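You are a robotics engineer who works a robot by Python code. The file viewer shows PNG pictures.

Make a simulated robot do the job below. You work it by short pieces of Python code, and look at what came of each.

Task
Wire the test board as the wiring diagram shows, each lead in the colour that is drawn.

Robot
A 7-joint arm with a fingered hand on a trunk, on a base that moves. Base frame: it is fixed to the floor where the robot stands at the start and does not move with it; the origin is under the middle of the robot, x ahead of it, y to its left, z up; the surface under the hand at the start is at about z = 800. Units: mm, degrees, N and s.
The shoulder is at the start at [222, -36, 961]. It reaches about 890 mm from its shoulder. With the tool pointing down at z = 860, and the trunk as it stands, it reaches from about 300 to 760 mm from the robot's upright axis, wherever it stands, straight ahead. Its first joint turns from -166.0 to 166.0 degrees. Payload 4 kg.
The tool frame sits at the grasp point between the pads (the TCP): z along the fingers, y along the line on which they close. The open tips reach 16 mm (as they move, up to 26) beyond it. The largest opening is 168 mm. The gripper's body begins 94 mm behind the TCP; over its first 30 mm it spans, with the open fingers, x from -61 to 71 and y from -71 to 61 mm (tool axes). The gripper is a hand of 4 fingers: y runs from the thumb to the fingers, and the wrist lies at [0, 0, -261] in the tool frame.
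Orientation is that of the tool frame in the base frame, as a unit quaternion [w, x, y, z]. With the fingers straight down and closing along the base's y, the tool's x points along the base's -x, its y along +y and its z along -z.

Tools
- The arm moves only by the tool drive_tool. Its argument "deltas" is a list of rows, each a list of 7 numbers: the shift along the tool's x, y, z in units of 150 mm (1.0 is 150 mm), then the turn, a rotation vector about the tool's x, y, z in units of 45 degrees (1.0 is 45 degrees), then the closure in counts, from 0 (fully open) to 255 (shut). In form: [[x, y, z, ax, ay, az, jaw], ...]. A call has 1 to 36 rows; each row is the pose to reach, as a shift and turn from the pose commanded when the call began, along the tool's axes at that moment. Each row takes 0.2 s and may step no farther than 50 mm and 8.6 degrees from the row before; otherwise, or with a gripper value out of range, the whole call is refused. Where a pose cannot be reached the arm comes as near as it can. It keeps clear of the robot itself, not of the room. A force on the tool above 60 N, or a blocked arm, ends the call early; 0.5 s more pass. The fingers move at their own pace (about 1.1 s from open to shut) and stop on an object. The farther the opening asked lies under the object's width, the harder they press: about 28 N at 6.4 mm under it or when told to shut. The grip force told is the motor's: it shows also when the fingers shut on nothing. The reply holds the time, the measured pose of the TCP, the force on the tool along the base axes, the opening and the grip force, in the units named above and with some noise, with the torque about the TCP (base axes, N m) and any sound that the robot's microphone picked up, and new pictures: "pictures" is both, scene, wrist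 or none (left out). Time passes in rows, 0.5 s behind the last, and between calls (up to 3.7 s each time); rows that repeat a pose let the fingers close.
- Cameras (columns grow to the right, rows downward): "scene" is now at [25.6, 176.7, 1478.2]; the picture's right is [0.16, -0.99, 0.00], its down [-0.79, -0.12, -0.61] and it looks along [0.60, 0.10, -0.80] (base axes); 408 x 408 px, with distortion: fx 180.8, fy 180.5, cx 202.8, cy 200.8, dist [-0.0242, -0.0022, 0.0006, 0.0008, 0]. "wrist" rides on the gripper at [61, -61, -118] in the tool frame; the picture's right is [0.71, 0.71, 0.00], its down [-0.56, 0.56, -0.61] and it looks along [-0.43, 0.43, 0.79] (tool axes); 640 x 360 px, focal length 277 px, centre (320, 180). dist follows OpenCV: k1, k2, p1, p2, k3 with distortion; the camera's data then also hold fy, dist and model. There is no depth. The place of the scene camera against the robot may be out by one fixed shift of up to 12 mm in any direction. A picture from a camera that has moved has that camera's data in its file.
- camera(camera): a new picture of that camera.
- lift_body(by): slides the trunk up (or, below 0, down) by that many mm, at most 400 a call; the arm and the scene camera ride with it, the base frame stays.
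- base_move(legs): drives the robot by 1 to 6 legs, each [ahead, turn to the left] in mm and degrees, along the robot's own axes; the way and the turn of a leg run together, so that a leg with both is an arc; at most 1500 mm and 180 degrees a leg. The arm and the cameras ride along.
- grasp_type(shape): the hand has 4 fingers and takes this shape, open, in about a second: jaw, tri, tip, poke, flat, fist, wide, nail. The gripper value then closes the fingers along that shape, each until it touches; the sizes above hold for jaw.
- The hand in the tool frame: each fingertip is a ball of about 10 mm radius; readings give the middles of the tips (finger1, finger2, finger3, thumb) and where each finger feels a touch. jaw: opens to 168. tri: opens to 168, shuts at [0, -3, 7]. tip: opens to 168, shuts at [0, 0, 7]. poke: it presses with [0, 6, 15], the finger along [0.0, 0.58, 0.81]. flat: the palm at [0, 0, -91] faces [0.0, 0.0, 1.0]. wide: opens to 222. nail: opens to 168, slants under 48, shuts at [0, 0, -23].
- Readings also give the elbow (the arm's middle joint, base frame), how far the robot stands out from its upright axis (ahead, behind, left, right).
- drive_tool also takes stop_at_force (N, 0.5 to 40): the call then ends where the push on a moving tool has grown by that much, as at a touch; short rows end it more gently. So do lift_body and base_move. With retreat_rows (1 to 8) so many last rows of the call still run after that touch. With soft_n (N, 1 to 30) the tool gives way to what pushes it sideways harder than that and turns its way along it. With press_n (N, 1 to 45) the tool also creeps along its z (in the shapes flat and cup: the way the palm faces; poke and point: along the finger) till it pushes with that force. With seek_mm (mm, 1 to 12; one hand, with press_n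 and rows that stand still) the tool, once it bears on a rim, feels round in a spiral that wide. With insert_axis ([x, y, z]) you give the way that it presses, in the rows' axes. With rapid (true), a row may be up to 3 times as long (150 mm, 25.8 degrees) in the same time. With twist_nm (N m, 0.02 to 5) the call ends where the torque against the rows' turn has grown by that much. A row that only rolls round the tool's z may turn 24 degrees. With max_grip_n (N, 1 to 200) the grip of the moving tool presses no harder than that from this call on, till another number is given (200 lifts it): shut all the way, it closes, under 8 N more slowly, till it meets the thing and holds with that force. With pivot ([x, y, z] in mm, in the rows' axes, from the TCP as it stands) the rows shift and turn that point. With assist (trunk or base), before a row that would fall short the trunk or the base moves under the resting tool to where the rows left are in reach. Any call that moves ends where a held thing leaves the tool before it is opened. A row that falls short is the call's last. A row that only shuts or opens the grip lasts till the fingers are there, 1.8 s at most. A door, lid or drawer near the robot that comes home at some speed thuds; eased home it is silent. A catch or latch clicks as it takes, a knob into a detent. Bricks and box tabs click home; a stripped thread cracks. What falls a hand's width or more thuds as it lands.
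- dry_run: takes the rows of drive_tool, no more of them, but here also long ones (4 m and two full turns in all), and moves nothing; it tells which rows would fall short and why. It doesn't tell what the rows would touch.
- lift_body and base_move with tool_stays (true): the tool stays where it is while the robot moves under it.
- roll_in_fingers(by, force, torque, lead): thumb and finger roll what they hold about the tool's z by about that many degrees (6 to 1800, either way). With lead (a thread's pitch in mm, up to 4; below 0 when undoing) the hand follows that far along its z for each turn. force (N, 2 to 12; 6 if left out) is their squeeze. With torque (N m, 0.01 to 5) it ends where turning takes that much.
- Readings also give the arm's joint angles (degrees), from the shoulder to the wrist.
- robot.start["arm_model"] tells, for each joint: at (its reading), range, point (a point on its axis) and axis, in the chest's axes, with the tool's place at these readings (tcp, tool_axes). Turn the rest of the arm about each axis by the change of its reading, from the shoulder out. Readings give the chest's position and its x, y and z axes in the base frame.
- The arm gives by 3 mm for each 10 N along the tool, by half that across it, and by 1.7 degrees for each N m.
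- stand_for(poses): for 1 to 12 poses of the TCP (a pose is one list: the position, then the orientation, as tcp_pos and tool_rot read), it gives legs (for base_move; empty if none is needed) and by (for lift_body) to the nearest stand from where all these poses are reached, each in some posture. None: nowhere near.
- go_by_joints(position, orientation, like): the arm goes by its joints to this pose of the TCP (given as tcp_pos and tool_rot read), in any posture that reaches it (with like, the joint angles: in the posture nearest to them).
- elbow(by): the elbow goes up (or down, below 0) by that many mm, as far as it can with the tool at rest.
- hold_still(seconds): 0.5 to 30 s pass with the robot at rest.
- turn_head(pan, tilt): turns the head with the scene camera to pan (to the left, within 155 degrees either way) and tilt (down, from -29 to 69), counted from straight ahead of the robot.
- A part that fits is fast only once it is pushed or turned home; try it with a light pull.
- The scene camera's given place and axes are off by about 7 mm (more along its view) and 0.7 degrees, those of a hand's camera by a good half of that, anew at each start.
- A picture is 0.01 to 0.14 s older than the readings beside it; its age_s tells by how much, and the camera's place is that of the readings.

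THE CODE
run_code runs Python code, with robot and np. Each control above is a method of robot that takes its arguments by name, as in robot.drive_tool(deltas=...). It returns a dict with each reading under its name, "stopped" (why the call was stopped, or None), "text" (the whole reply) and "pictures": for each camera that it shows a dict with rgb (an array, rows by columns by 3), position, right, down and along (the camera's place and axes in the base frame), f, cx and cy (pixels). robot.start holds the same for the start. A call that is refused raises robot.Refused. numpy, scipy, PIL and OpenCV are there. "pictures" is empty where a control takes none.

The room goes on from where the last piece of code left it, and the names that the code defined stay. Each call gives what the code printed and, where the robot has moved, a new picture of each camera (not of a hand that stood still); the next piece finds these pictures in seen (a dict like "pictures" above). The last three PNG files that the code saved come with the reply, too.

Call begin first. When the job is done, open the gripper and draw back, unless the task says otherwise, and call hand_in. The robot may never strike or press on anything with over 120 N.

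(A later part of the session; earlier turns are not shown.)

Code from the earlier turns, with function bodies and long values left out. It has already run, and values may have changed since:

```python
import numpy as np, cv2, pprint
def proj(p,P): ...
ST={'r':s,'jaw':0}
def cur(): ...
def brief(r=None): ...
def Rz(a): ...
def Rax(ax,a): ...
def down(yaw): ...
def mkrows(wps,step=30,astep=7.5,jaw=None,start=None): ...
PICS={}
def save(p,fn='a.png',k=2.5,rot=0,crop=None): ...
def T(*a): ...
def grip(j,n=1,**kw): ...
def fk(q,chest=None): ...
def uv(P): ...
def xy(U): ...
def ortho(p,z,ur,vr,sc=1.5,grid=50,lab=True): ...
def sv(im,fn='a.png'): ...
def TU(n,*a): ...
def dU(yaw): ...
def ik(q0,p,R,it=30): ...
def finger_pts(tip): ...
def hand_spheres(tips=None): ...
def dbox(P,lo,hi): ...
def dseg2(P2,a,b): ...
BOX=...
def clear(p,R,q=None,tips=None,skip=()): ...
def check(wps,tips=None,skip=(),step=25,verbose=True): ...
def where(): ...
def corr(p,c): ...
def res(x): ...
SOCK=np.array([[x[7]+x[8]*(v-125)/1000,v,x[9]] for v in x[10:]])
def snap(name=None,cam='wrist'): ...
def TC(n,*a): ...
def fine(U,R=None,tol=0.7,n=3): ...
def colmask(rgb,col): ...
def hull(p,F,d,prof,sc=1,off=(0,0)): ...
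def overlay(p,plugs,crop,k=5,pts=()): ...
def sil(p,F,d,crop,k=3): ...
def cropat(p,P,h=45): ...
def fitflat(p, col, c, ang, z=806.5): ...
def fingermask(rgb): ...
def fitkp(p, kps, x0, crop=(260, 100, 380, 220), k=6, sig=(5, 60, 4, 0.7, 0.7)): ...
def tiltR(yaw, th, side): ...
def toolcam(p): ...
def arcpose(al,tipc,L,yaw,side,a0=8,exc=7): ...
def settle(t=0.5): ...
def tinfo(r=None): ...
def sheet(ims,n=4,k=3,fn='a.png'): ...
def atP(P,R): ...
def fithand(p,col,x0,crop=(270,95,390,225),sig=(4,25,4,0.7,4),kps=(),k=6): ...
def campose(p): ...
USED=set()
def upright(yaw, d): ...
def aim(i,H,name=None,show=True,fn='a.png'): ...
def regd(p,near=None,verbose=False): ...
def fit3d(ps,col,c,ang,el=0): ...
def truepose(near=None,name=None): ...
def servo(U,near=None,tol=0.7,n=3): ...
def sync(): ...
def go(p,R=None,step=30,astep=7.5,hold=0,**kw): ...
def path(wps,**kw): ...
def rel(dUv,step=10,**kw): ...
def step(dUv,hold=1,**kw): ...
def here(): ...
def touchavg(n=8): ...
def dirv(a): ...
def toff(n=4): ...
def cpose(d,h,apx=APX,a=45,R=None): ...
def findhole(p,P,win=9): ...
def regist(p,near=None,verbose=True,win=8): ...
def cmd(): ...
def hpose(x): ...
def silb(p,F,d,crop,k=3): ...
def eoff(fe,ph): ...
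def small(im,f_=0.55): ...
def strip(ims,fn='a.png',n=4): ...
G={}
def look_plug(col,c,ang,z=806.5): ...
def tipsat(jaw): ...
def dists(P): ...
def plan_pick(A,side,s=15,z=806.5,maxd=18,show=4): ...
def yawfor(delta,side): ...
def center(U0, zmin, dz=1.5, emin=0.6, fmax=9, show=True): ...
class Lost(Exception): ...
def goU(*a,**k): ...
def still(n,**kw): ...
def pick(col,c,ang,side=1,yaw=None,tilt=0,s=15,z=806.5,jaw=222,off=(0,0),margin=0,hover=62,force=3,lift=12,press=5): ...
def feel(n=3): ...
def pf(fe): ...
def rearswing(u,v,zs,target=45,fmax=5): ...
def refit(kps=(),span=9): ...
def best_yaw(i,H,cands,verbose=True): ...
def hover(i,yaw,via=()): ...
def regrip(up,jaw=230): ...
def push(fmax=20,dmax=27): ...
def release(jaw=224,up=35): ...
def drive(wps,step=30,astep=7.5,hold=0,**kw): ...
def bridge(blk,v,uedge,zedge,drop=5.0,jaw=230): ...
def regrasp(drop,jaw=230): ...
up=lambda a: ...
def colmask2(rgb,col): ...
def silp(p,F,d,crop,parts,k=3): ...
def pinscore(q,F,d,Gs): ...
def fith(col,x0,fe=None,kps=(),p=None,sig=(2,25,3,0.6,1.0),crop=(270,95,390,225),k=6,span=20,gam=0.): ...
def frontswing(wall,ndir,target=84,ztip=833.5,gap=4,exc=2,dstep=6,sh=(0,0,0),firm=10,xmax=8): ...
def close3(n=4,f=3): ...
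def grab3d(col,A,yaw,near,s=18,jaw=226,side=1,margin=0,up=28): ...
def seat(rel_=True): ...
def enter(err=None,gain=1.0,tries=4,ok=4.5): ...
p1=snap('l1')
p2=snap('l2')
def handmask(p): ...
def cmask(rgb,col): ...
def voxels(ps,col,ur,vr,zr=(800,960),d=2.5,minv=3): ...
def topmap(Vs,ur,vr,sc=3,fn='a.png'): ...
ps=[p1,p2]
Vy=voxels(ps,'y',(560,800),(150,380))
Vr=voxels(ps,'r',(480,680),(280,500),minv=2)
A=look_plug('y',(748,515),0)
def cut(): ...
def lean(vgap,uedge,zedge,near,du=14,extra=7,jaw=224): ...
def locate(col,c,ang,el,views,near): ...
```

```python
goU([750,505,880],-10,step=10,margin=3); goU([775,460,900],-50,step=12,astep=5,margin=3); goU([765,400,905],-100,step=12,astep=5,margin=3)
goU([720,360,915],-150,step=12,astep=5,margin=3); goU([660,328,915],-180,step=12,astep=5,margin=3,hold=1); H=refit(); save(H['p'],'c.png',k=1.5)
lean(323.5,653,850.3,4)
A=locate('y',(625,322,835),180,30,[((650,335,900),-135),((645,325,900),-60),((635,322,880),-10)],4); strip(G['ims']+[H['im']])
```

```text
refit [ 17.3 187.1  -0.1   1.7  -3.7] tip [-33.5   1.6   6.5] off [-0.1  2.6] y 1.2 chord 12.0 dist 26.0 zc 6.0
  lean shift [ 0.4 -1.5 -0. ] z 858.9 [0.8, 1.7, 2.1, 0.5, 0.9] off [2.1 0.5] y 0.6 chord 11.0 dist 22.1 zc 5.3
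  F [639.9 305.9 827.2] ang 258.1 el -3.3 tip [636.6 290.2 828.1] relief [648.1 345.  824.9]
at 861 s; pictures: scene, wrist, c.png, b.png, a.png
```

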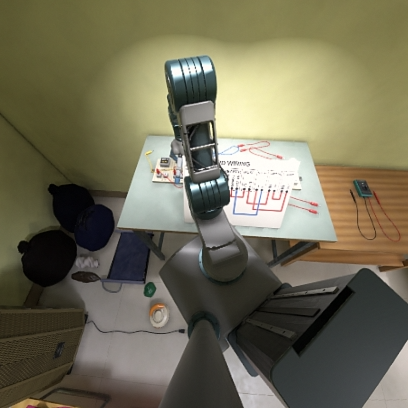

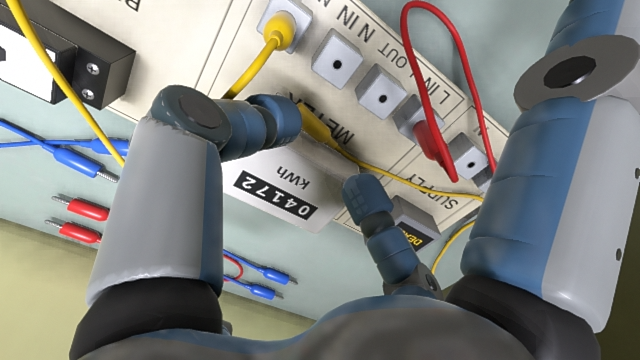

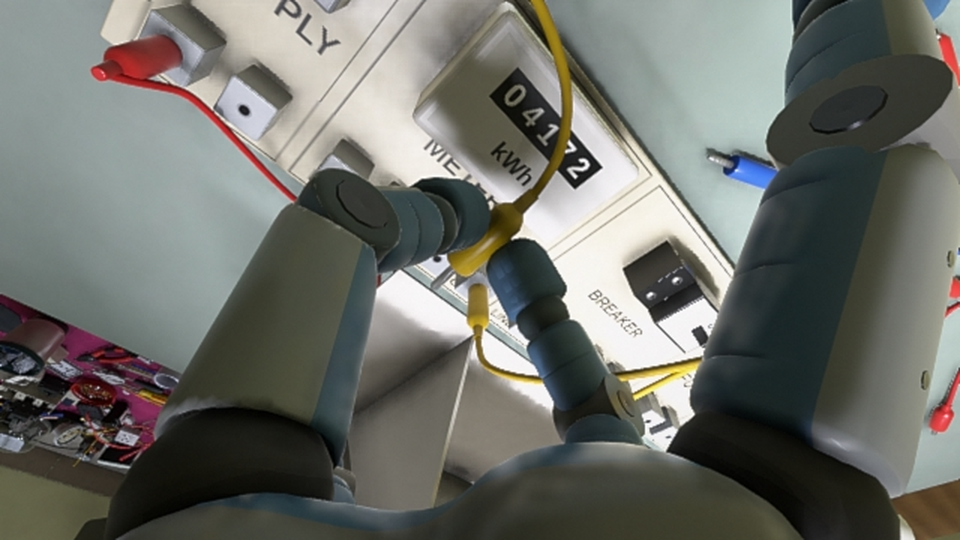

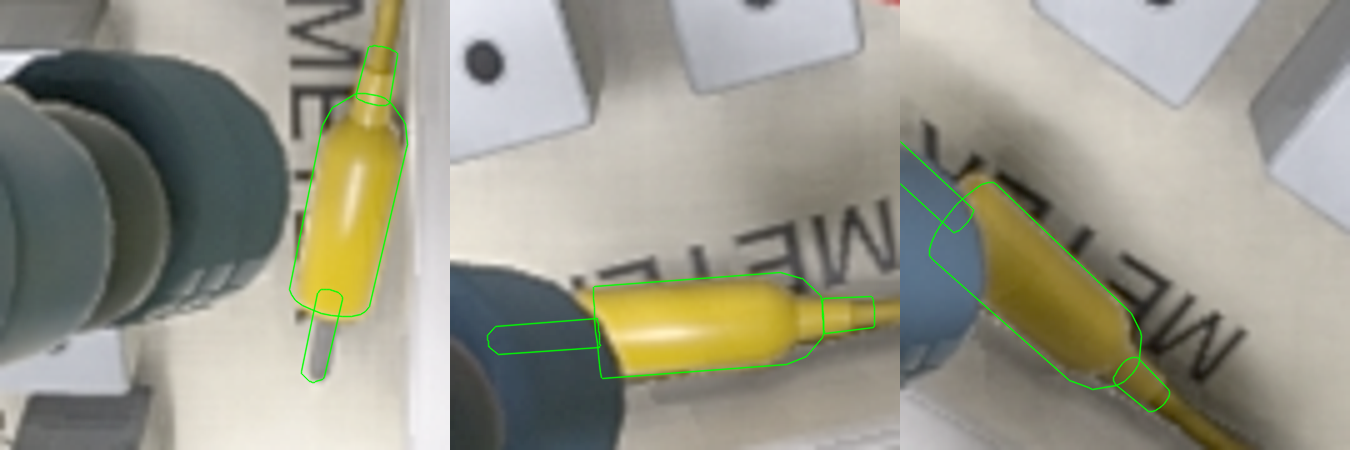

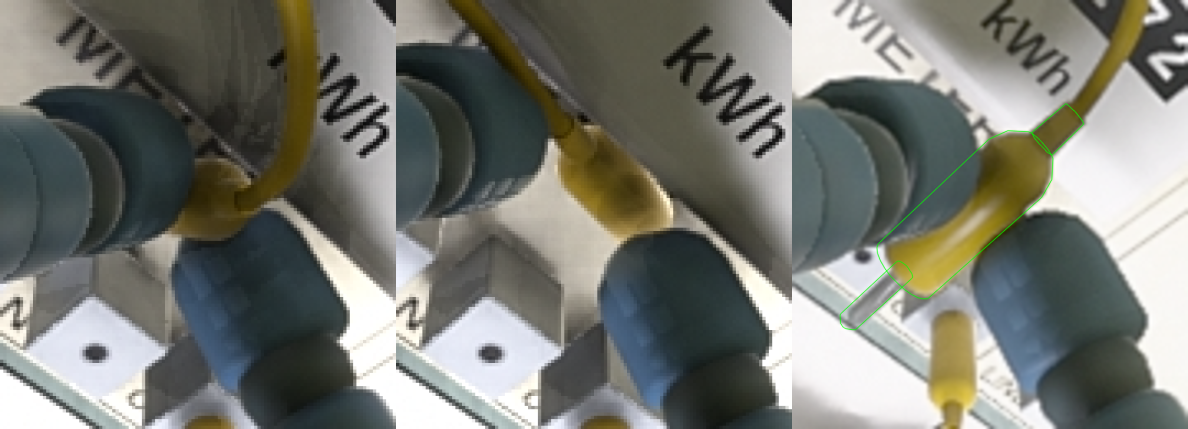

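```python
ps=[]
goU([640,340,930],-10,margin=3)
for U,y in [((680,440,950),-10),((660,470,950),-60),((670,480,950),-120)]:
    goU(U,y,step=25,hold=1); ps.append(regd(snap()))
sv(np.hstack([ortho(p,810,(560,800),(300,600),sc=2.2,grid=50) for p in ps[:2]]),'a.png')
Vy=voxels(ps,'y',(560,800),(290,600),zr=(800,880),d=2); topmap([(Vy,(230,190,0))],(560,800),(280,600),fn='b.png')
```

```text
at 868 s; pictures: scene, wrist, a.png, b.png
```

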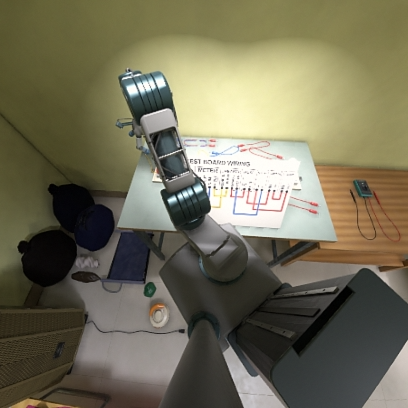

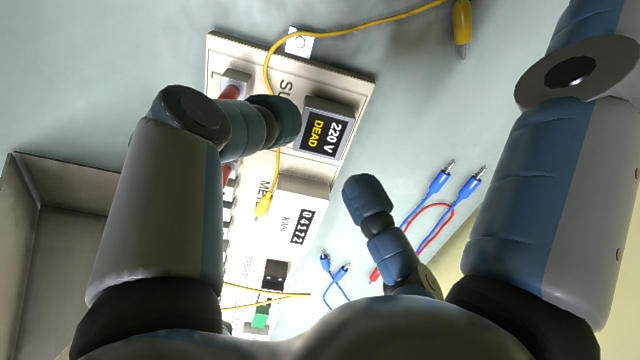

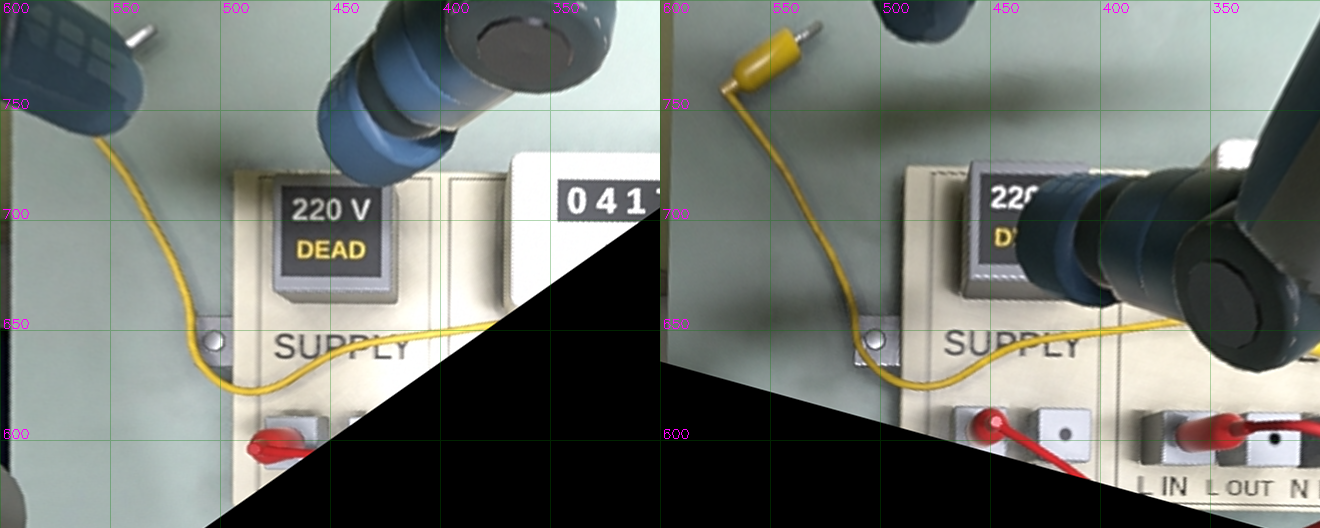

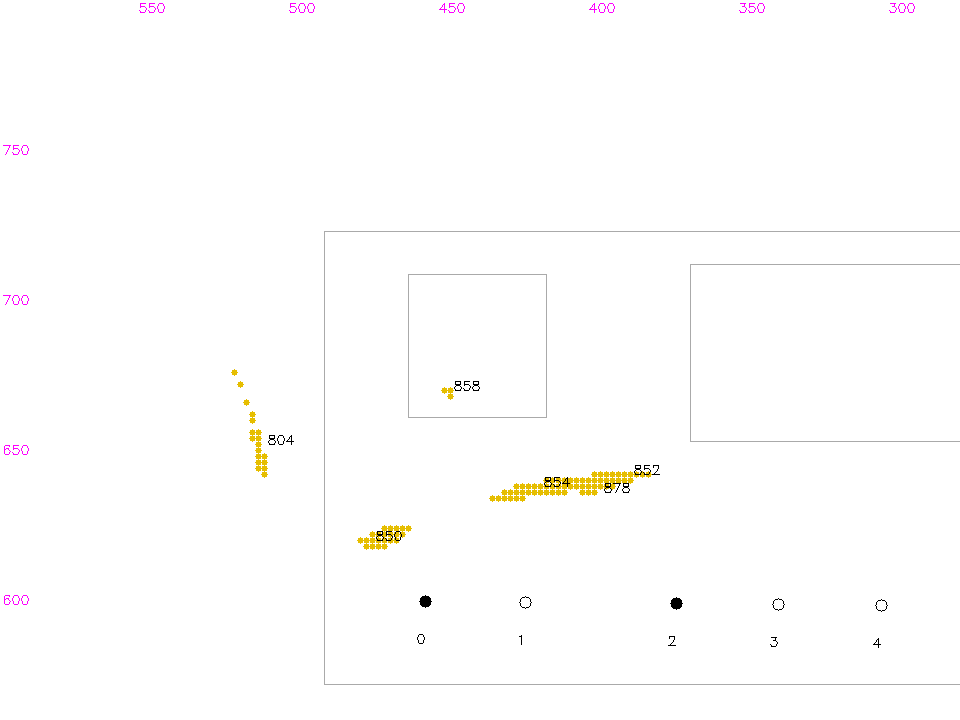

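```python
ps2=[]
for U,y in [((665,385,925),-120),((660,370,920),-60),((650,385,915),-20),((650,420,920),20)]:
    goU(U,y,step=25,hold=1,margin=5); ps2.append(regd(snap(),3))
A=fit3d(ps2[1:],'y',(643,320,826),258,15); print(A['F'],A['ang'],A['el'],'relief',A['F']-40*A['d']); sv(A['im'],'b.png')
Vy=voxels(ps2+ps,'y',(610,670),(340,480),zr=(815,890),d=1.5,minv=4)
for v in range(345,470,10):
    m=Vy[abs(Vy[:,1]-v)<3]
    if len(m): print(v,m.mean(0).round(1),m.std(0).round(1),len(m))
sv(np.vstack([np.hstack([p['rgb'] for p in ps2[:2]]),np.hstack([p['rgb'] for p in ps2[2:]])]),'a.png')
```

```text
[641.4 305.3 823.9] 262.995296484206 9.970629237065143 relief [646.2 344.4 830.8]
345 [638.2 344.8 854.3] [0.7 1.7 4.3] 26
375 [643.  377.5 843.5] [0. 0. 0.] 1
385 [641.5 383.5 846.5] [0.  0.  1.2] 3
405 [645.6 407.1 816.3] [1.  0.6 1.2] 8
415 [644.7 415.  821.5] [1.4 1.2 4.3] 88
425 [643.4 424.7 822.6] [1.6 1.7 5.1] 144
435 [641.1 435.3 822.2] [1.6 1.7 4.8] 139
445 [638.  445.3 823. ] [3.6 1.3 6.6] 106
455 [632.8 454.7 822.6] [2.6 1.7 5.2] 166
465 [622.5 465.8 832.7] [1.  1.6 6.7] 34
at 874 s; pictures: scene, wrist, b.png, a.png
```

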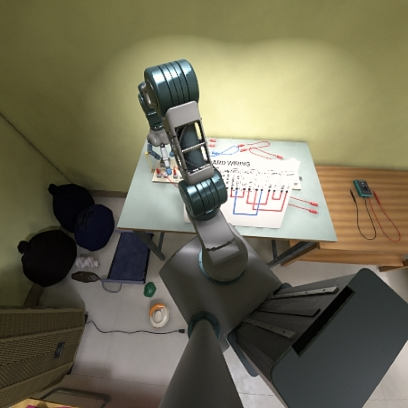

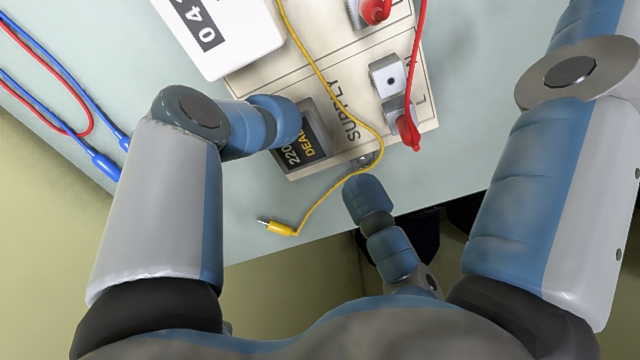

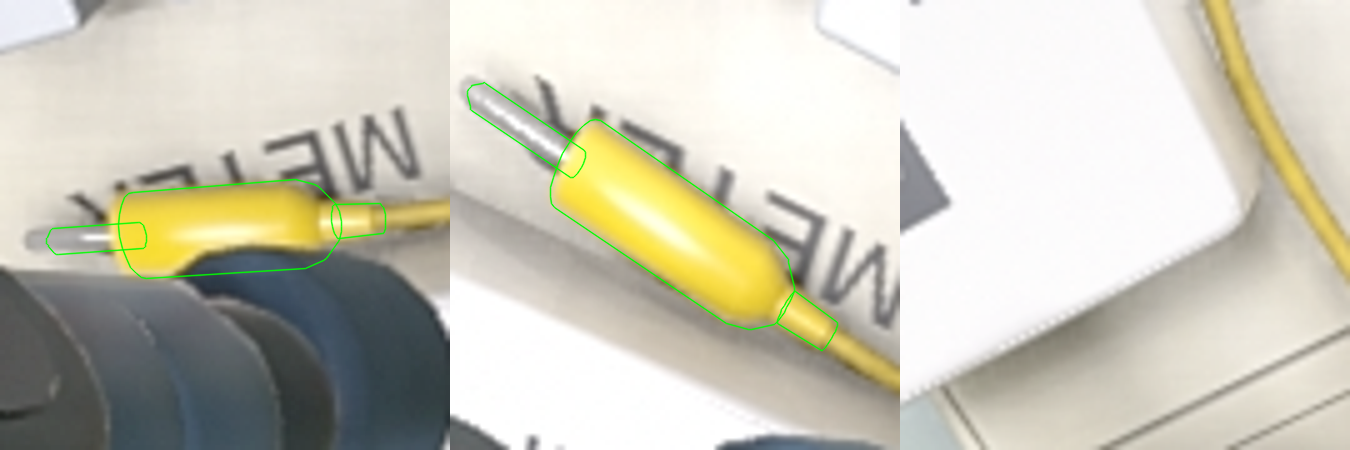

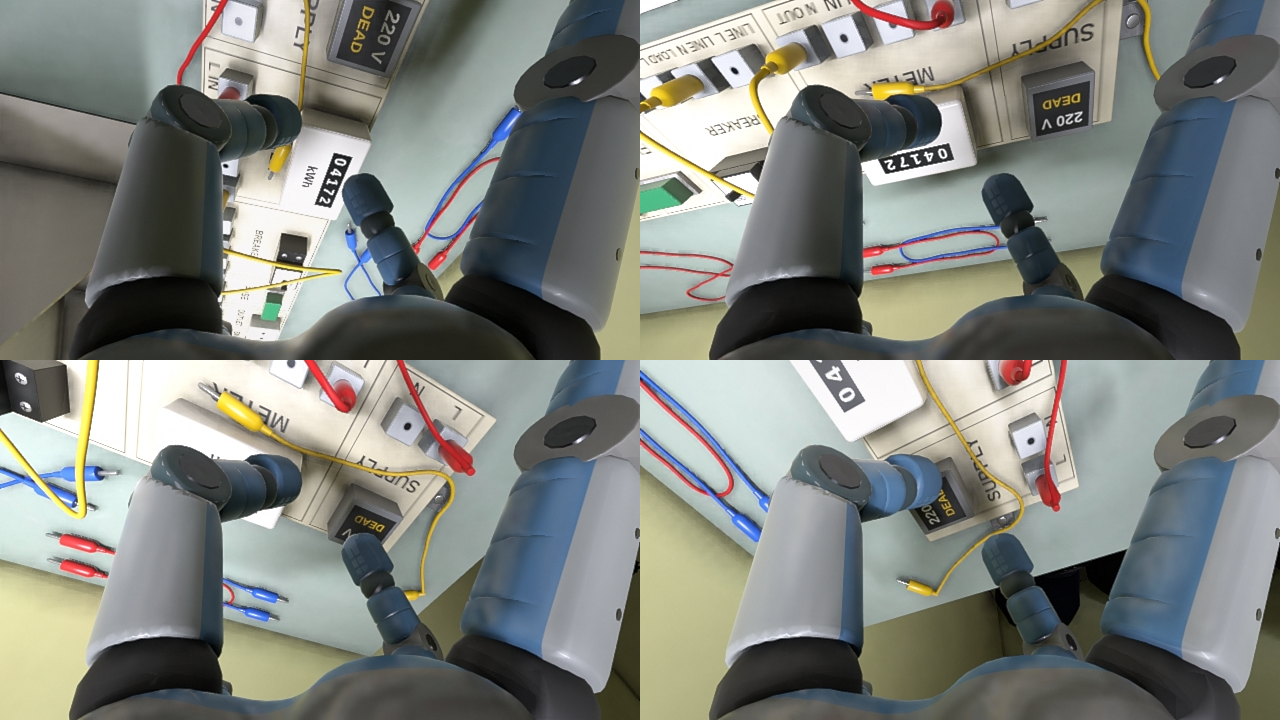

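```python
for U,y in [((772,551,818),-55),((660,520,1230),-55),((785,490,1230),-55)]:
    print(U,ik(ST['r']['joint angles'],xy(U),dU(y),it=120))
grip(165); goU([720,500,920],-55,step=25); goU([765,540,880],-55,hold=1,margin=5)
A=look_plug('y',(772,551),-55); sv(A['im'],'a.png'); kw=plan_pick(A,-1,s=17.5,maxd=6); where()
```

```text
(772, 551, 818) (array([ 1.8,  3.7, 83.2, 18.4, -0. , 78.3, -1.4]), np.float64(0.49919657739627443))
(660, 520, 1230) (array([  1.1,  -0. ,  42.7,  10.7,   0. , 115. ,   3. ]), np.float64(42.79436813965584))
(785, 490, 1230) (array([ 14.6,  -5.8,  46.7,  10.2,  -3.4, 113.4,  -0.8]), np.float64(114.98517865988417))
  plug F [781.  541.7 806.5] ang -53.6 fill 0.86 cmd-cam [-0.7 -0.4  1.3]
   (np.float64(6.0), {'yaw': -53.580206815462226, 'tilt': 0, 'jaw': 220, 'off': [0.0, 0.0]}, 0.0, (35.3, 'board', 'f3'))
   (np.float64(5.9), {'yaw': -56.580206815462226, 'tilt': 0, 'jaw': 220, 'off': [0.0, 0.0]}, -3.0, (36.4, 'board', 'f3'))
   (np.float64(5.9), {'yaw': -50.580206815462226, 'tilt': 0, 'jaw': 220, 'off': [0.0, 0.0]}, 3.0, (34.2, 'board', 'f3'))
   (np.float64(5.6), {'yaw': -59.580206815462226, 'tilt': 0, 'jaw': 220, 'off': [0.0, 0.0]}, -6.0, (37.8, 'board', 'f3'))
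t 878.7 U [766.7 541.5 877.7] yaw -54.9 zaxis [  0.1   0.1 -57.3] F [-0.7 -0.5  0.3] gap 58.2 gf 0.0 J [3.3, 2.5, 66.6, 38.1, -0.2, 75.2, -1.7] trunk 0.0 [(44.6, 'card', 'upper'), (53.8, 'board', 'f3')]
at 879 s; pictures: scene, wrist, a.png
```

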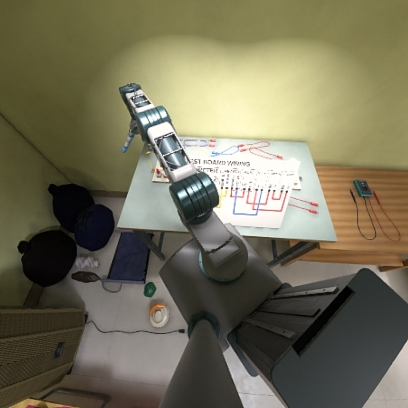

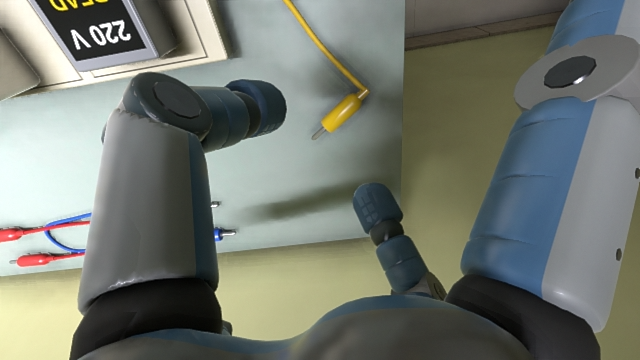

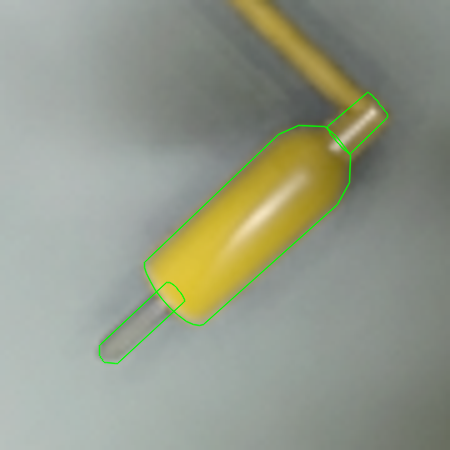

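```python
def outR(yaw,U,t):
    r_=np.array([U[0]-180,U[1]-145,0.]); r_/=np.linalg.norm(r_); return Rax(xy(np.cross(r_,[0,0,1.])),t)@dU(yaw)
q=ST['r']['joint angles']
print(ik(q,xy([771.5,554.5,816]),dU(-53.6),it=150), uv(outR(-54,(700,480),40)[:,2]))
W=[((760,540,900),0),((715,500,1030),20),((670,480,1170),35),((670,478,1275),42),((785,478,1275),45),((785,478,1200),40),((785,400,1100),28),((785,340,950),5)]
print(check([(xy(U),outR(-54,U,t)) for U,t in W]))
for U,t in W:
    q,e=ik(q,xy(U),outR(-54,U,t),it=100); print(U,q,round(e,1))
```

```text
(array([ 4.4, -0. , 85.2, 15. ,  0. , 79.7, -1.7]), np.float64(1.1625205825735556)) [ 0.5  0.3 -0.8]
check [(51.8, 'wall', 'f2'), (54.7, 'card', 'upper'), (66.8, 'supply', 'f3')] ikerr 0.5 q [ 12.3  12.3  34.1  81.8  -0.6  59.  -21. ]
(51.8, np.float64(0.4999809832102569), [(51.8, 'wall', 'f2'), (54.7, 'card', 'upper'), (66.8, 'supply', 'f3'), (73.0, 'board', 'f3'), (76.4, 'gusL', 'shoulder'), (82.7, 'table', 'f1'), (90.2, 'meter', 'f3'), (113.2, 'plugs', 'f3'), (125.1, 'socks', 'f3'), (140.2, 'brktop', 'f3'), (146.8, 'breaker', 'f3'), (149.6, 'foot', 'shoulder'), (221.8, 'gusR', 'shoulder'), (250.8, 'fuse', 'f3'), (302.5, 'outlet', 'f2'), (377.4, 'switch', 'f2'), (432.1, 'lamp', 'f2')])
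(760, 540, 900) [ 3.   2.5 63.  40.5 -0.  76.5 -2.3] 0.3
(715, 500, 1030) [-21.9  39.3  22.   87.3  -6.4  50.9  -8.6] 0.1
(670, 480, 1170) [-27.7  53.2  -0.9  95.1 -18.8  51.   -4. ] 0.1
(670, 478, 1275) [-20.8  48.6  -4.5  81.2 -31.2  59.8   8.3] 0.5
(785, 478, 1275) [-14.1  39.6  14.1  60.8 -21.3  59.3   0.5] 0.2
(785, 478, 1200) [-19.7  45.4  16.1  70.6 -16.7  53.1  -5.7] 0.1
(785, 400, 1100) [-19.2  51.2  20.1  79.  -12.3  53.1 -17.2] 0.0
(785, 340, 950) [ -9.9  41.7  41.   70.3  -2.1  63.8 -26.8] 0.1
at 879 s; pictures: none, as the robot has not moved
```

```python
def nudge(P,yaw,dist,jaw=180,which=1,z=818.5,skip=('table',)):
    # push a lying plug sideways with the finger (which=1) or thumb (-1), toward the other one
    y=uv(dU(yaw)[:,1])*which; r_=9.3+(255-jaw)*0.33; U=np.r_[P[:2],z]-(r_-21)*y
    grip(jaw,max_grip_n=200); goU(U+[0,0,22],yaw,margin=2,step=15); goU(U+[0,0,5],yaw,margin=0,step=8)
    rel([0,0,-7],step=1.2,stop_at_force=2); rel([0,0,1.2]); r=rel(-(dist+5)*y,step=3,stop_at_force=6); rel(4*y); rel([0,0,30],step=10); grip(165)
nudge(A['F']-17*A['d'],-53.6,25)
goU([748,535,875],-54,hold=1); A=look_plug('y',(751,541),-55); sv(A['im'],'a.png'); kw=plan_pick(A,-1,s=17.5,maxd=3,show=2); where()
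```

```text
plug F [753.2 527.7 806.5] ang -77.2 fill 0.89 cmd-cam [ 1.2 -0.8  0.4]
   (np.float64(6.0), {'yaw': -77.23216706330994, 'tilt': 0, 'jaw': 220, 'off': [0.0, 0.0]}, 0.0, (36.9, 'board', 'f3'))
   (np.float64(5.9), {'yaw': -80.23216706330994, 'tilt': 0, 'jaw': 220, 'off': [0.0, 0.0]}, -3.0, (36.9, 'board', 'f2'))
t 889.5 U [748.6 533.8 875.6] yaw -53.7 zaxis [ -0.1   0.1 -57.3] F [-0.3  1.  -0.6] gap 60.2 gf 0.1 J [2.5, 3.1, 59.4, 52.2, -0.1, 68.4, -2.6] trunk 0.0 [(44.8, 'supply', 'f3'), (47.8, 'board', 'f3')]
at 889 s; pictures: scene, wrist, a.png
```

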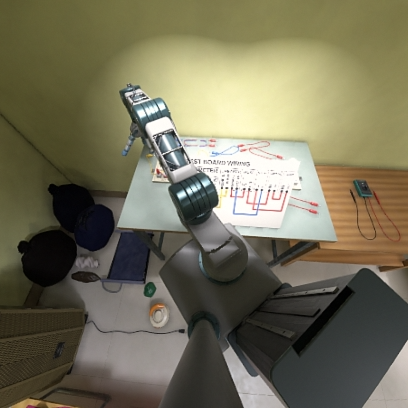

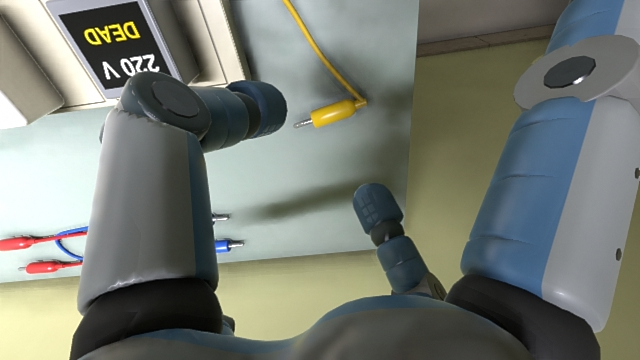

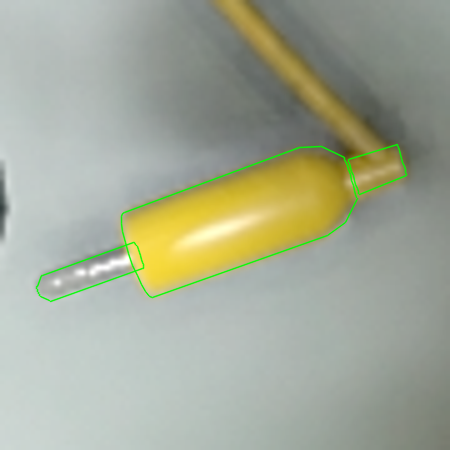

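```python
H=pick('y',(750,543),-77,side=-1,s=17,jaw=224)
if G['fe']['off'][1]<3.3:
    ims=[]
    for U,t in [((750,540,900),0),((715,500,1030),20),((670,480,1150),33),((665,478,1210),38),((668,478,1275),42)]:
        goU(U,outR(-77,U,t),step=12,astep=3,hold=1); ims.append(cv2.resize(snap(cam='scene')['rgb'][20:200,80:240],None,fx=2,fy=2,interpolation=cv2.INTER_CUBIC)); print(pf(feel(1)))
    sv(np.hstack(ims),'b.png'); where()
```

```text
plug F [755.2 527.1 806.5] ang -77.6 fill 0.9 cmd-cam [ 0.2 -1.5 -0.9]
  clear [(36.3, 'board', 'f3'), (56.5, 'supply', 'f2'), (74.5, 'meter', 'f2')]
STOPPED stopped in row 7: the force on the tool changed by as much as was aske
  down at [751.7 542.8 817.6] [None, None, None, [0.0, -20.5, 18.0]]
  press [-0.1 -0.2  2. ] [None, None, None, [-0.2, -19.9, 18.1]]
  press [-0.3 -0.1  4.2] [None, [0.2, 19.6, 17.3], None, [-1.0, -19.3, 18.6]]
  gap 9.1 gf 2.7 tips [0.2, 14.2, 6.2] [0.0, -13.0, 5.6] idle [111.2, 0.1, -2.4] touch [None, [0.0, 8.0, 10.9], None, [-0.7, -11.0, 14.0]] meanF [-1.33, -0.33, 5.27]
  gap 9.0 gf 3.2 tips [0.2, 14.2, 6.2] [-0.3, -13.6, 6.8] idle [111.2, 0.1, -2.4] touch [None, [-0.7, 5.5, 8.9], None, [0.0, -5.4, 9.8]] meanF [-0.43, -0.21, -0.24]
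  held [ 17.1 182.1  -2.    0.2  -2.9] off [0.1 2. ] chord 11.625
off [-0.5  2.1] y -0.1 chord 12.3 dist 27.8 zc 6.5
off [0.  1.9] y 0.1 chord 12.7 dist 27.8 zc 6.5
off [-0.7  1.8] y -0.1 chord 11.3 dist 27.1 zc 5.8
STOPPED stopped in row 6: the held thing left the tool; the commanded pose is 
Traceback (most recent call last):
  File "code134", line 5, in <module>
    goU(U,outR(-77,U,t),step=12,astep=3,hold=1); ims.append(cv2.resize(snap(cam='scene')['rgb'][20:200,80:240],None,fx=2,fy=2,interpolation=cv2.INTER_CUBIC)); print(pf(feel(1)))
    ~~~^^^^^^^^^^^^^^^^^^^^^^^^^^^^^^^^^^^^^^^^
  File "code65", line 5, in goU
    if r['stopped'] and 'left the tool' in r['stopped']: raise Lost(r['stopped'])
                                                         ^^^^^^^^^^^^^^^^^^^^^^^^
Lost: stopped in row 6: the held thing left the tool; the commanded pose is now the measured one
at 916 s; pictures: scene, wrist, a.png
```

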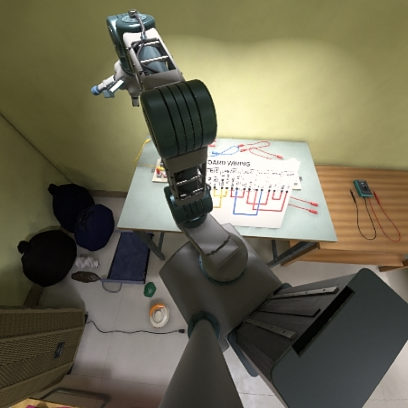

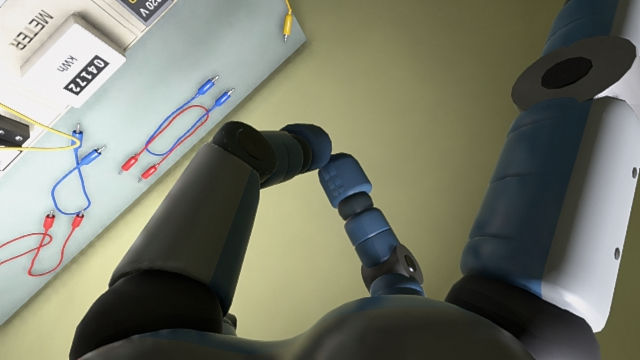

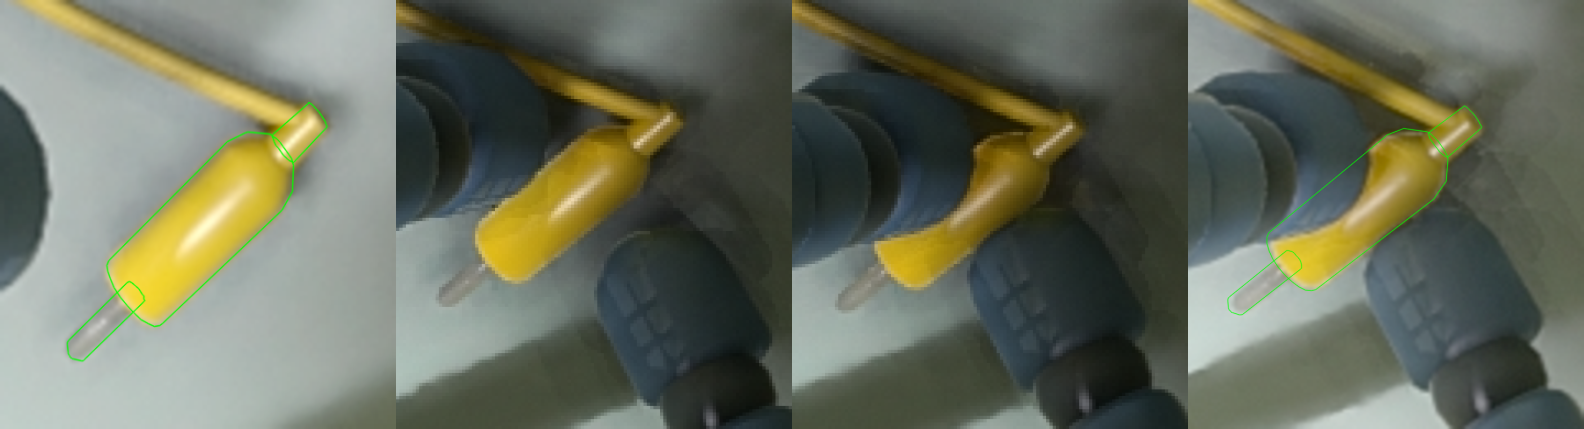

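```python
print(ST['r']['text'][:900]); sync(); grip(165,max_grip_n=200)
goU([700,480,1020],-77,step=25,hold=1); p1=regd(snap()); goU([690,500,1000],-20,step=25,hold=1); p2=regd(snap())
sv(np.hstack([ortho(p,810,(560,900),(330,620),sc=2.2,grid=50) for p in (p1,p2)]),'a.png'); where()
```

```text
time_s: 915.4
tcp_pos: [578.6, 579.5, 1190.6]
tool_rot: [0.069, 0.527, 0.79, 0.307]
force: [-0.6, 0.2, -0.5]
wrist_torque: [0.02, -0.02, -0.01]
finger_gap: 0.2
grip_force: 3.7
shape: tip
fingertips: [[122.5, 0.8, -11.5], [0.7, 9.0, 7.5], [-123.2, -0.4, -12.6], [-0.5, -8.4, 6.0]]
joint angles: [-3.7, 15.6, -11.3, 102.5, -6.8, 52.2, 20.9]
elbow: [241.7, 290.0, 1371.2]
joints allow a turn about the tool's z of: [150.0, -190.0]
trunk travel left (down, up): [-590.0, 0.0]
robot x, y, heading: [113.9, 129.3, 48.3]
stands out: [700.0, 258.0, 267.0, 267.0]
chest position: [113.3, 127.3, 1105.9]
chest axes: [[0.6627, 0.7489, -0.0002], [-0.7489, 0.6627, -0.0001], [0.0, 0.0002, 1.0]]
head pan, tilt: [-35.0, 60.0]
heard: thud
stopped in row 6: the held thing left the tool; the commanded pose is now the measured one
t 920.7 U [689.5 498.7 999.8] yaw -19.8 zaxis [ -0.4  -0.1 -57.3] F [ 0.2 -0.6  0.8] gap 59.5 gf 0.1 J [4.8, -0.5, 32.7, 73.6, -0.2, 74.0, -35.1] trunk 0.0 [(74.7, 'card', 'shoulder'), (88.4, 'gusL', 'shoulder')]
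at 921 s; pictures: scene, wrist, a.png
```

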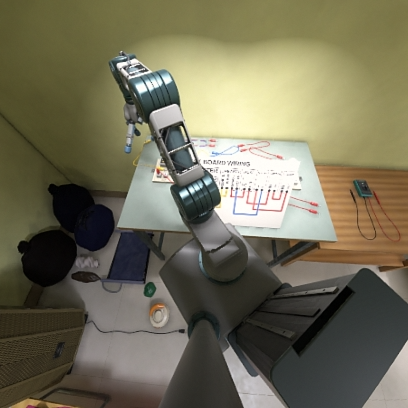

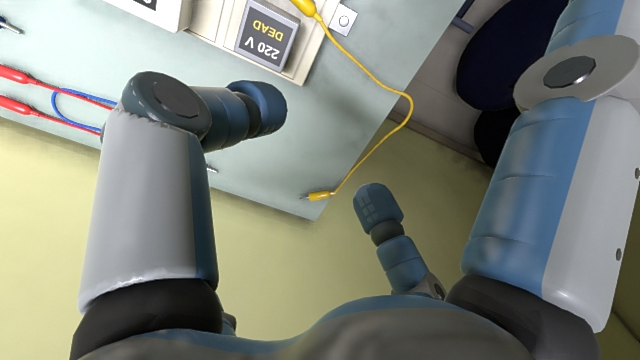

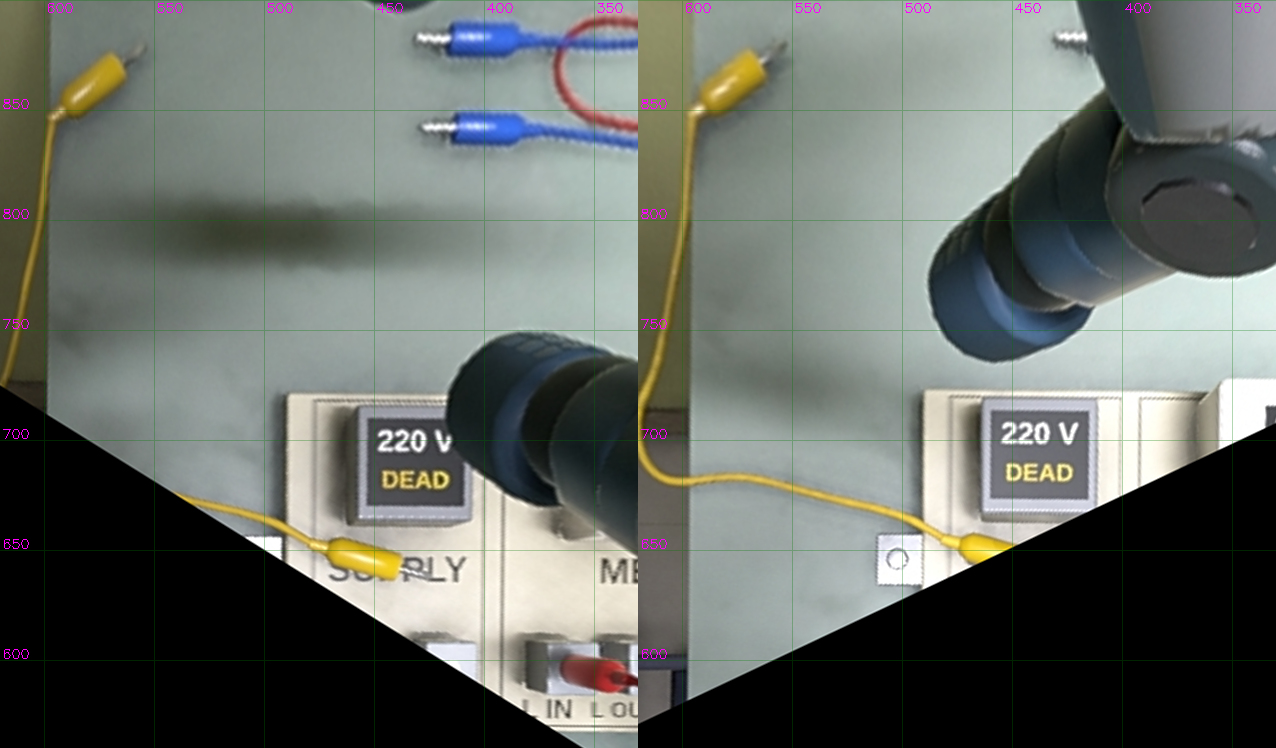

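```python
ps=[]
for U,y in [((670,515,900),-20),((668,510,895),-70),((668,505,895),-120),((668,505,900),-170)]:
    goU(U,y,step=25,hold=1,margin=5); ps.append(regd(snap(),1))
Vy=voxels(ps,'y',(630,700),(470,590),zr=(800,850),d=1.0,minv=3)
for v in range(475,590,10):
    m=Vy[abs(Vy[:,1]-v)<1.5]
    if len(m): print(v,m.mean(0).round(1),m.std(0).round(1),len(m))
sv(np.vstack([np.hstack([p['rgb'] for p in ps[:2]]),np.hstack([p['rgb'] for p in ps[2:]])]),'a.png')
for y in (-95,-102,-108,-115): print(y,clear(xy([665,508,822]),dU(y),tips=tipsat(222))[:3],clear(xy([665,508,822]),dU(y),tips=[[97,0,5],[0,9,8],[-97,0,5],[0,-9,8]])[:3])
```

```text
475 [649.6 475.  827.8] [ 2.5  0.8 10.1] 750
485 [655.2 485.  824.3] [ 2.3  0.8 10.6] 467
495 [661.2 495.  821.3] [2.  0.8 5.7] 338
505 [664.8 505.  819.4] [1.6 0.8 5.5] 241
515 [667.8 515.  815.9] [1.4 0.8 4.9] 221
525 [670.4 525.  813.6] [1.4 0.8 4.6] 207
535 [673.  535.  812.2] [1.3 0.8 4.7] 204
545 [675.8 544.9 811. ] [1.3 0.8 4.4] 195
555 [678.8 555.  809.8] [1.4 0.8 4.5] 193
565 [681.4 565.  808.6] [1.3 0.8 4. ] 168
575 [683.5 574.9 806.4] [1.3 0.8 4. ] 156
-95 [(4.2, 'board', 'f1'), (4.5, 'meter', 'f2'), (5.0, 'table', 'f1')] [(-8.0, 'board', 'f2'), (-5.9, 'supply', 'f2'), (4.0, 'table', 'f1')]
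-102 [(1.8, 'board', 'f1'), (5.0, 'table', 'f1'), (11.7, 'meter', 'f2')] [(-8.0, 'board', 'f2'), (4.0, 'table', 'f1'), (5.0, 'supply', 'f2')]
-108 [(-0.2, 'board', 'f1'), (5.0, 'table', 'f1'), (7.2, 'socks', 'f2')] [(-8.0, 'board', 'f2'), (4.0, 'table', 'f1'), (13.5, 'supply', 'f2')]
-115 [(-2.5, 'board', 'f1'), (-0.0, 'socks', 'f2'), (5.0, 'table', 'f1')] [(-8.0, 'board', 'f2'), (3.5, 'socks', 'f2'), (4.0, 'table', 'f1')]
at 928 s; pictures: scene, wrist, a.png
```

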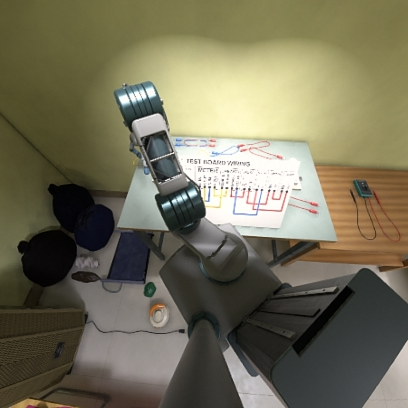

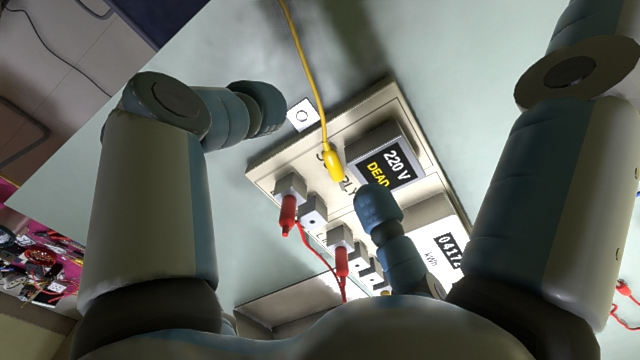

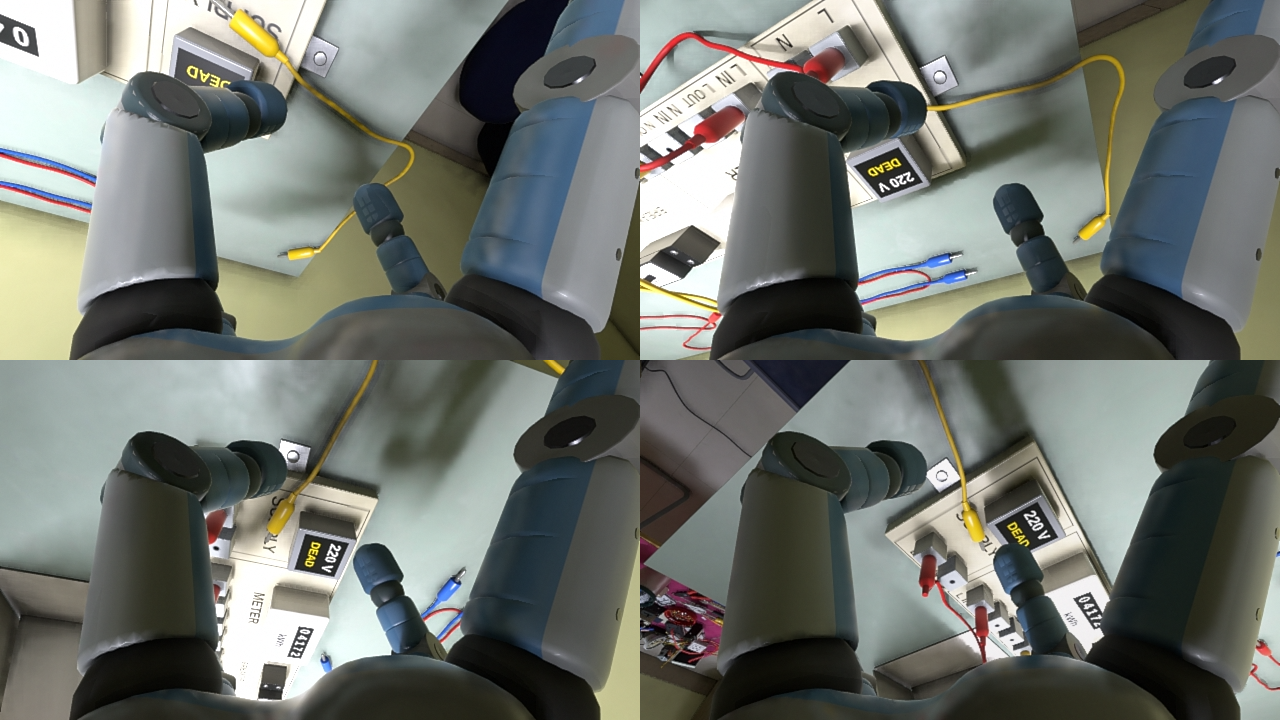

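```python
R=tiltR(-104,7,1); P=np.array([667.5,514,814.]); U=P-uv(R@np.array([0,0,7.]))
print(clear(xy(U),R,tips=tipsat(224))[:3],clear(xy(U),R,tips=[[97,0,5],[0,9,8],[-97,0,5],[0,-9,8]])[:3])
goU(U+[0,0,60],R,step=20); grip(224); goU(U+[0,0,25],R,hold=1,margin=3)
t,_,p=truepose(1); sh=(here()[0]-t)*[1,1,0]; print(sh,p.get('off'))
goU(U+sh+[0,0,8],R,margin=1); r=path([(U+sh,R)],step=1.5,stop_at_force=2.5); im0=snap()['rgb'][70:250,240:420]; where()
for i in range(3): grip(255,n=3,max_grip_n=12)
tinfo(); im1=snap()['rgb'][70:250,240:420]
rel([0,0,30],step=5,hold=1); tinfo(); im2=snap()['rgb'][70:250,240:420]
sv(cv2.resize(np.hstack([im0,im1,im2]),None,fx=2.8,fy=2.8,interpolation=cv2.INTER_CUBIC),'a.png')
```

```text
[(4.0, 'table', 'f1'), (7.3, 'board', 'f1'), (20.0, 'supply', 'f2')] [(2.8, 'board', 'f2'), (3.0, 'table', 'f1'), (5.7, 'supply', 'f2')]
[0.3 0.1 0. ] None
t 934.5 U [669.2 514.3 821.1] yaw -104.0 zaxis [ -1.6  -6.8 -56.9] F [ 0.  -0.3 -0.4] gap 20.6 gf 0.0 J [-5.4, 6.4, 52.8, 77.0, 7.7, 55.4, 45.9] trunk 0.0 [(4.9, 'table', 'f3'), (6.9, 'board', 'f1')]
  gap 0.0 gf 12.2 tips [0.5, 9.7, 7.8] [0.0, -8.7, 8.1] idle [97.0, 0.0, 4.8] touch [None, None, None, [-2.4, -10.3, 19.1]] meanF [-0.64, 0.39, 3.65]
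  gap 0.0 gf 12.2 tips [0.5, 9.7, 7.8] [0.0, -8.7, 8.1] idle [97.0, 0.0, 4.8] touch None meanF None
at 940 s; pictures: scene, wrist, a.png
```

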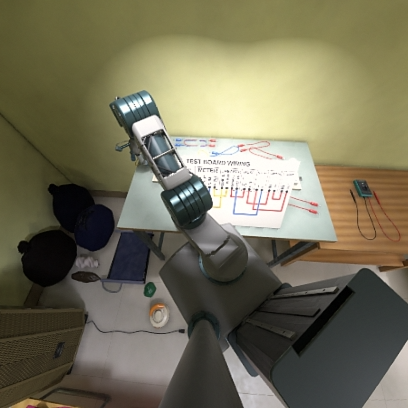

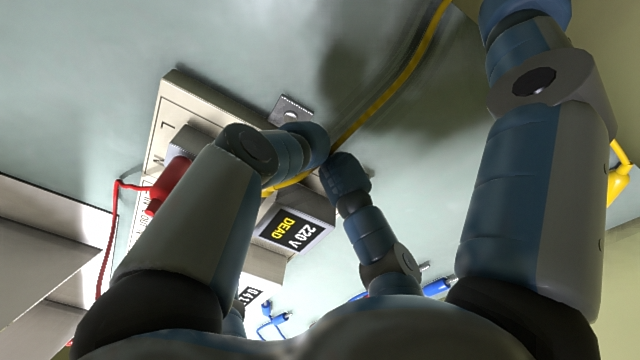

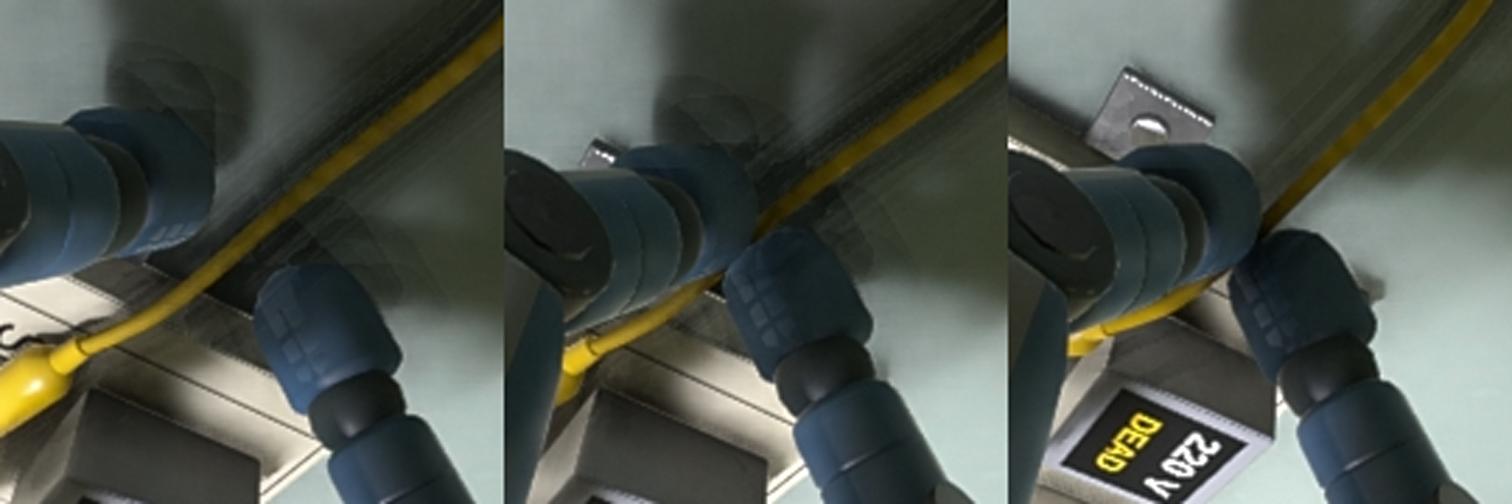

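```python
ims=[]
def sc2(): return cv2.resize(snap(cam='scene')['rgb'][110:200,120:230],None,fx=4,fy=4,interpolation=cv2.INTER_CUBIC)
for U,y in [((675,510,905),-104),((730,470,910),-100),((775,400,895),-90)]:
    goU(U,y,step=10,astep=3,hold=1,margin=3); ims.append(np.hstack([snap()['rgb'],sc2()]))
sv(np.vstack(ims),'a.png')
```

```text
at 946 s; pictures: scene, wrist, a.png
```

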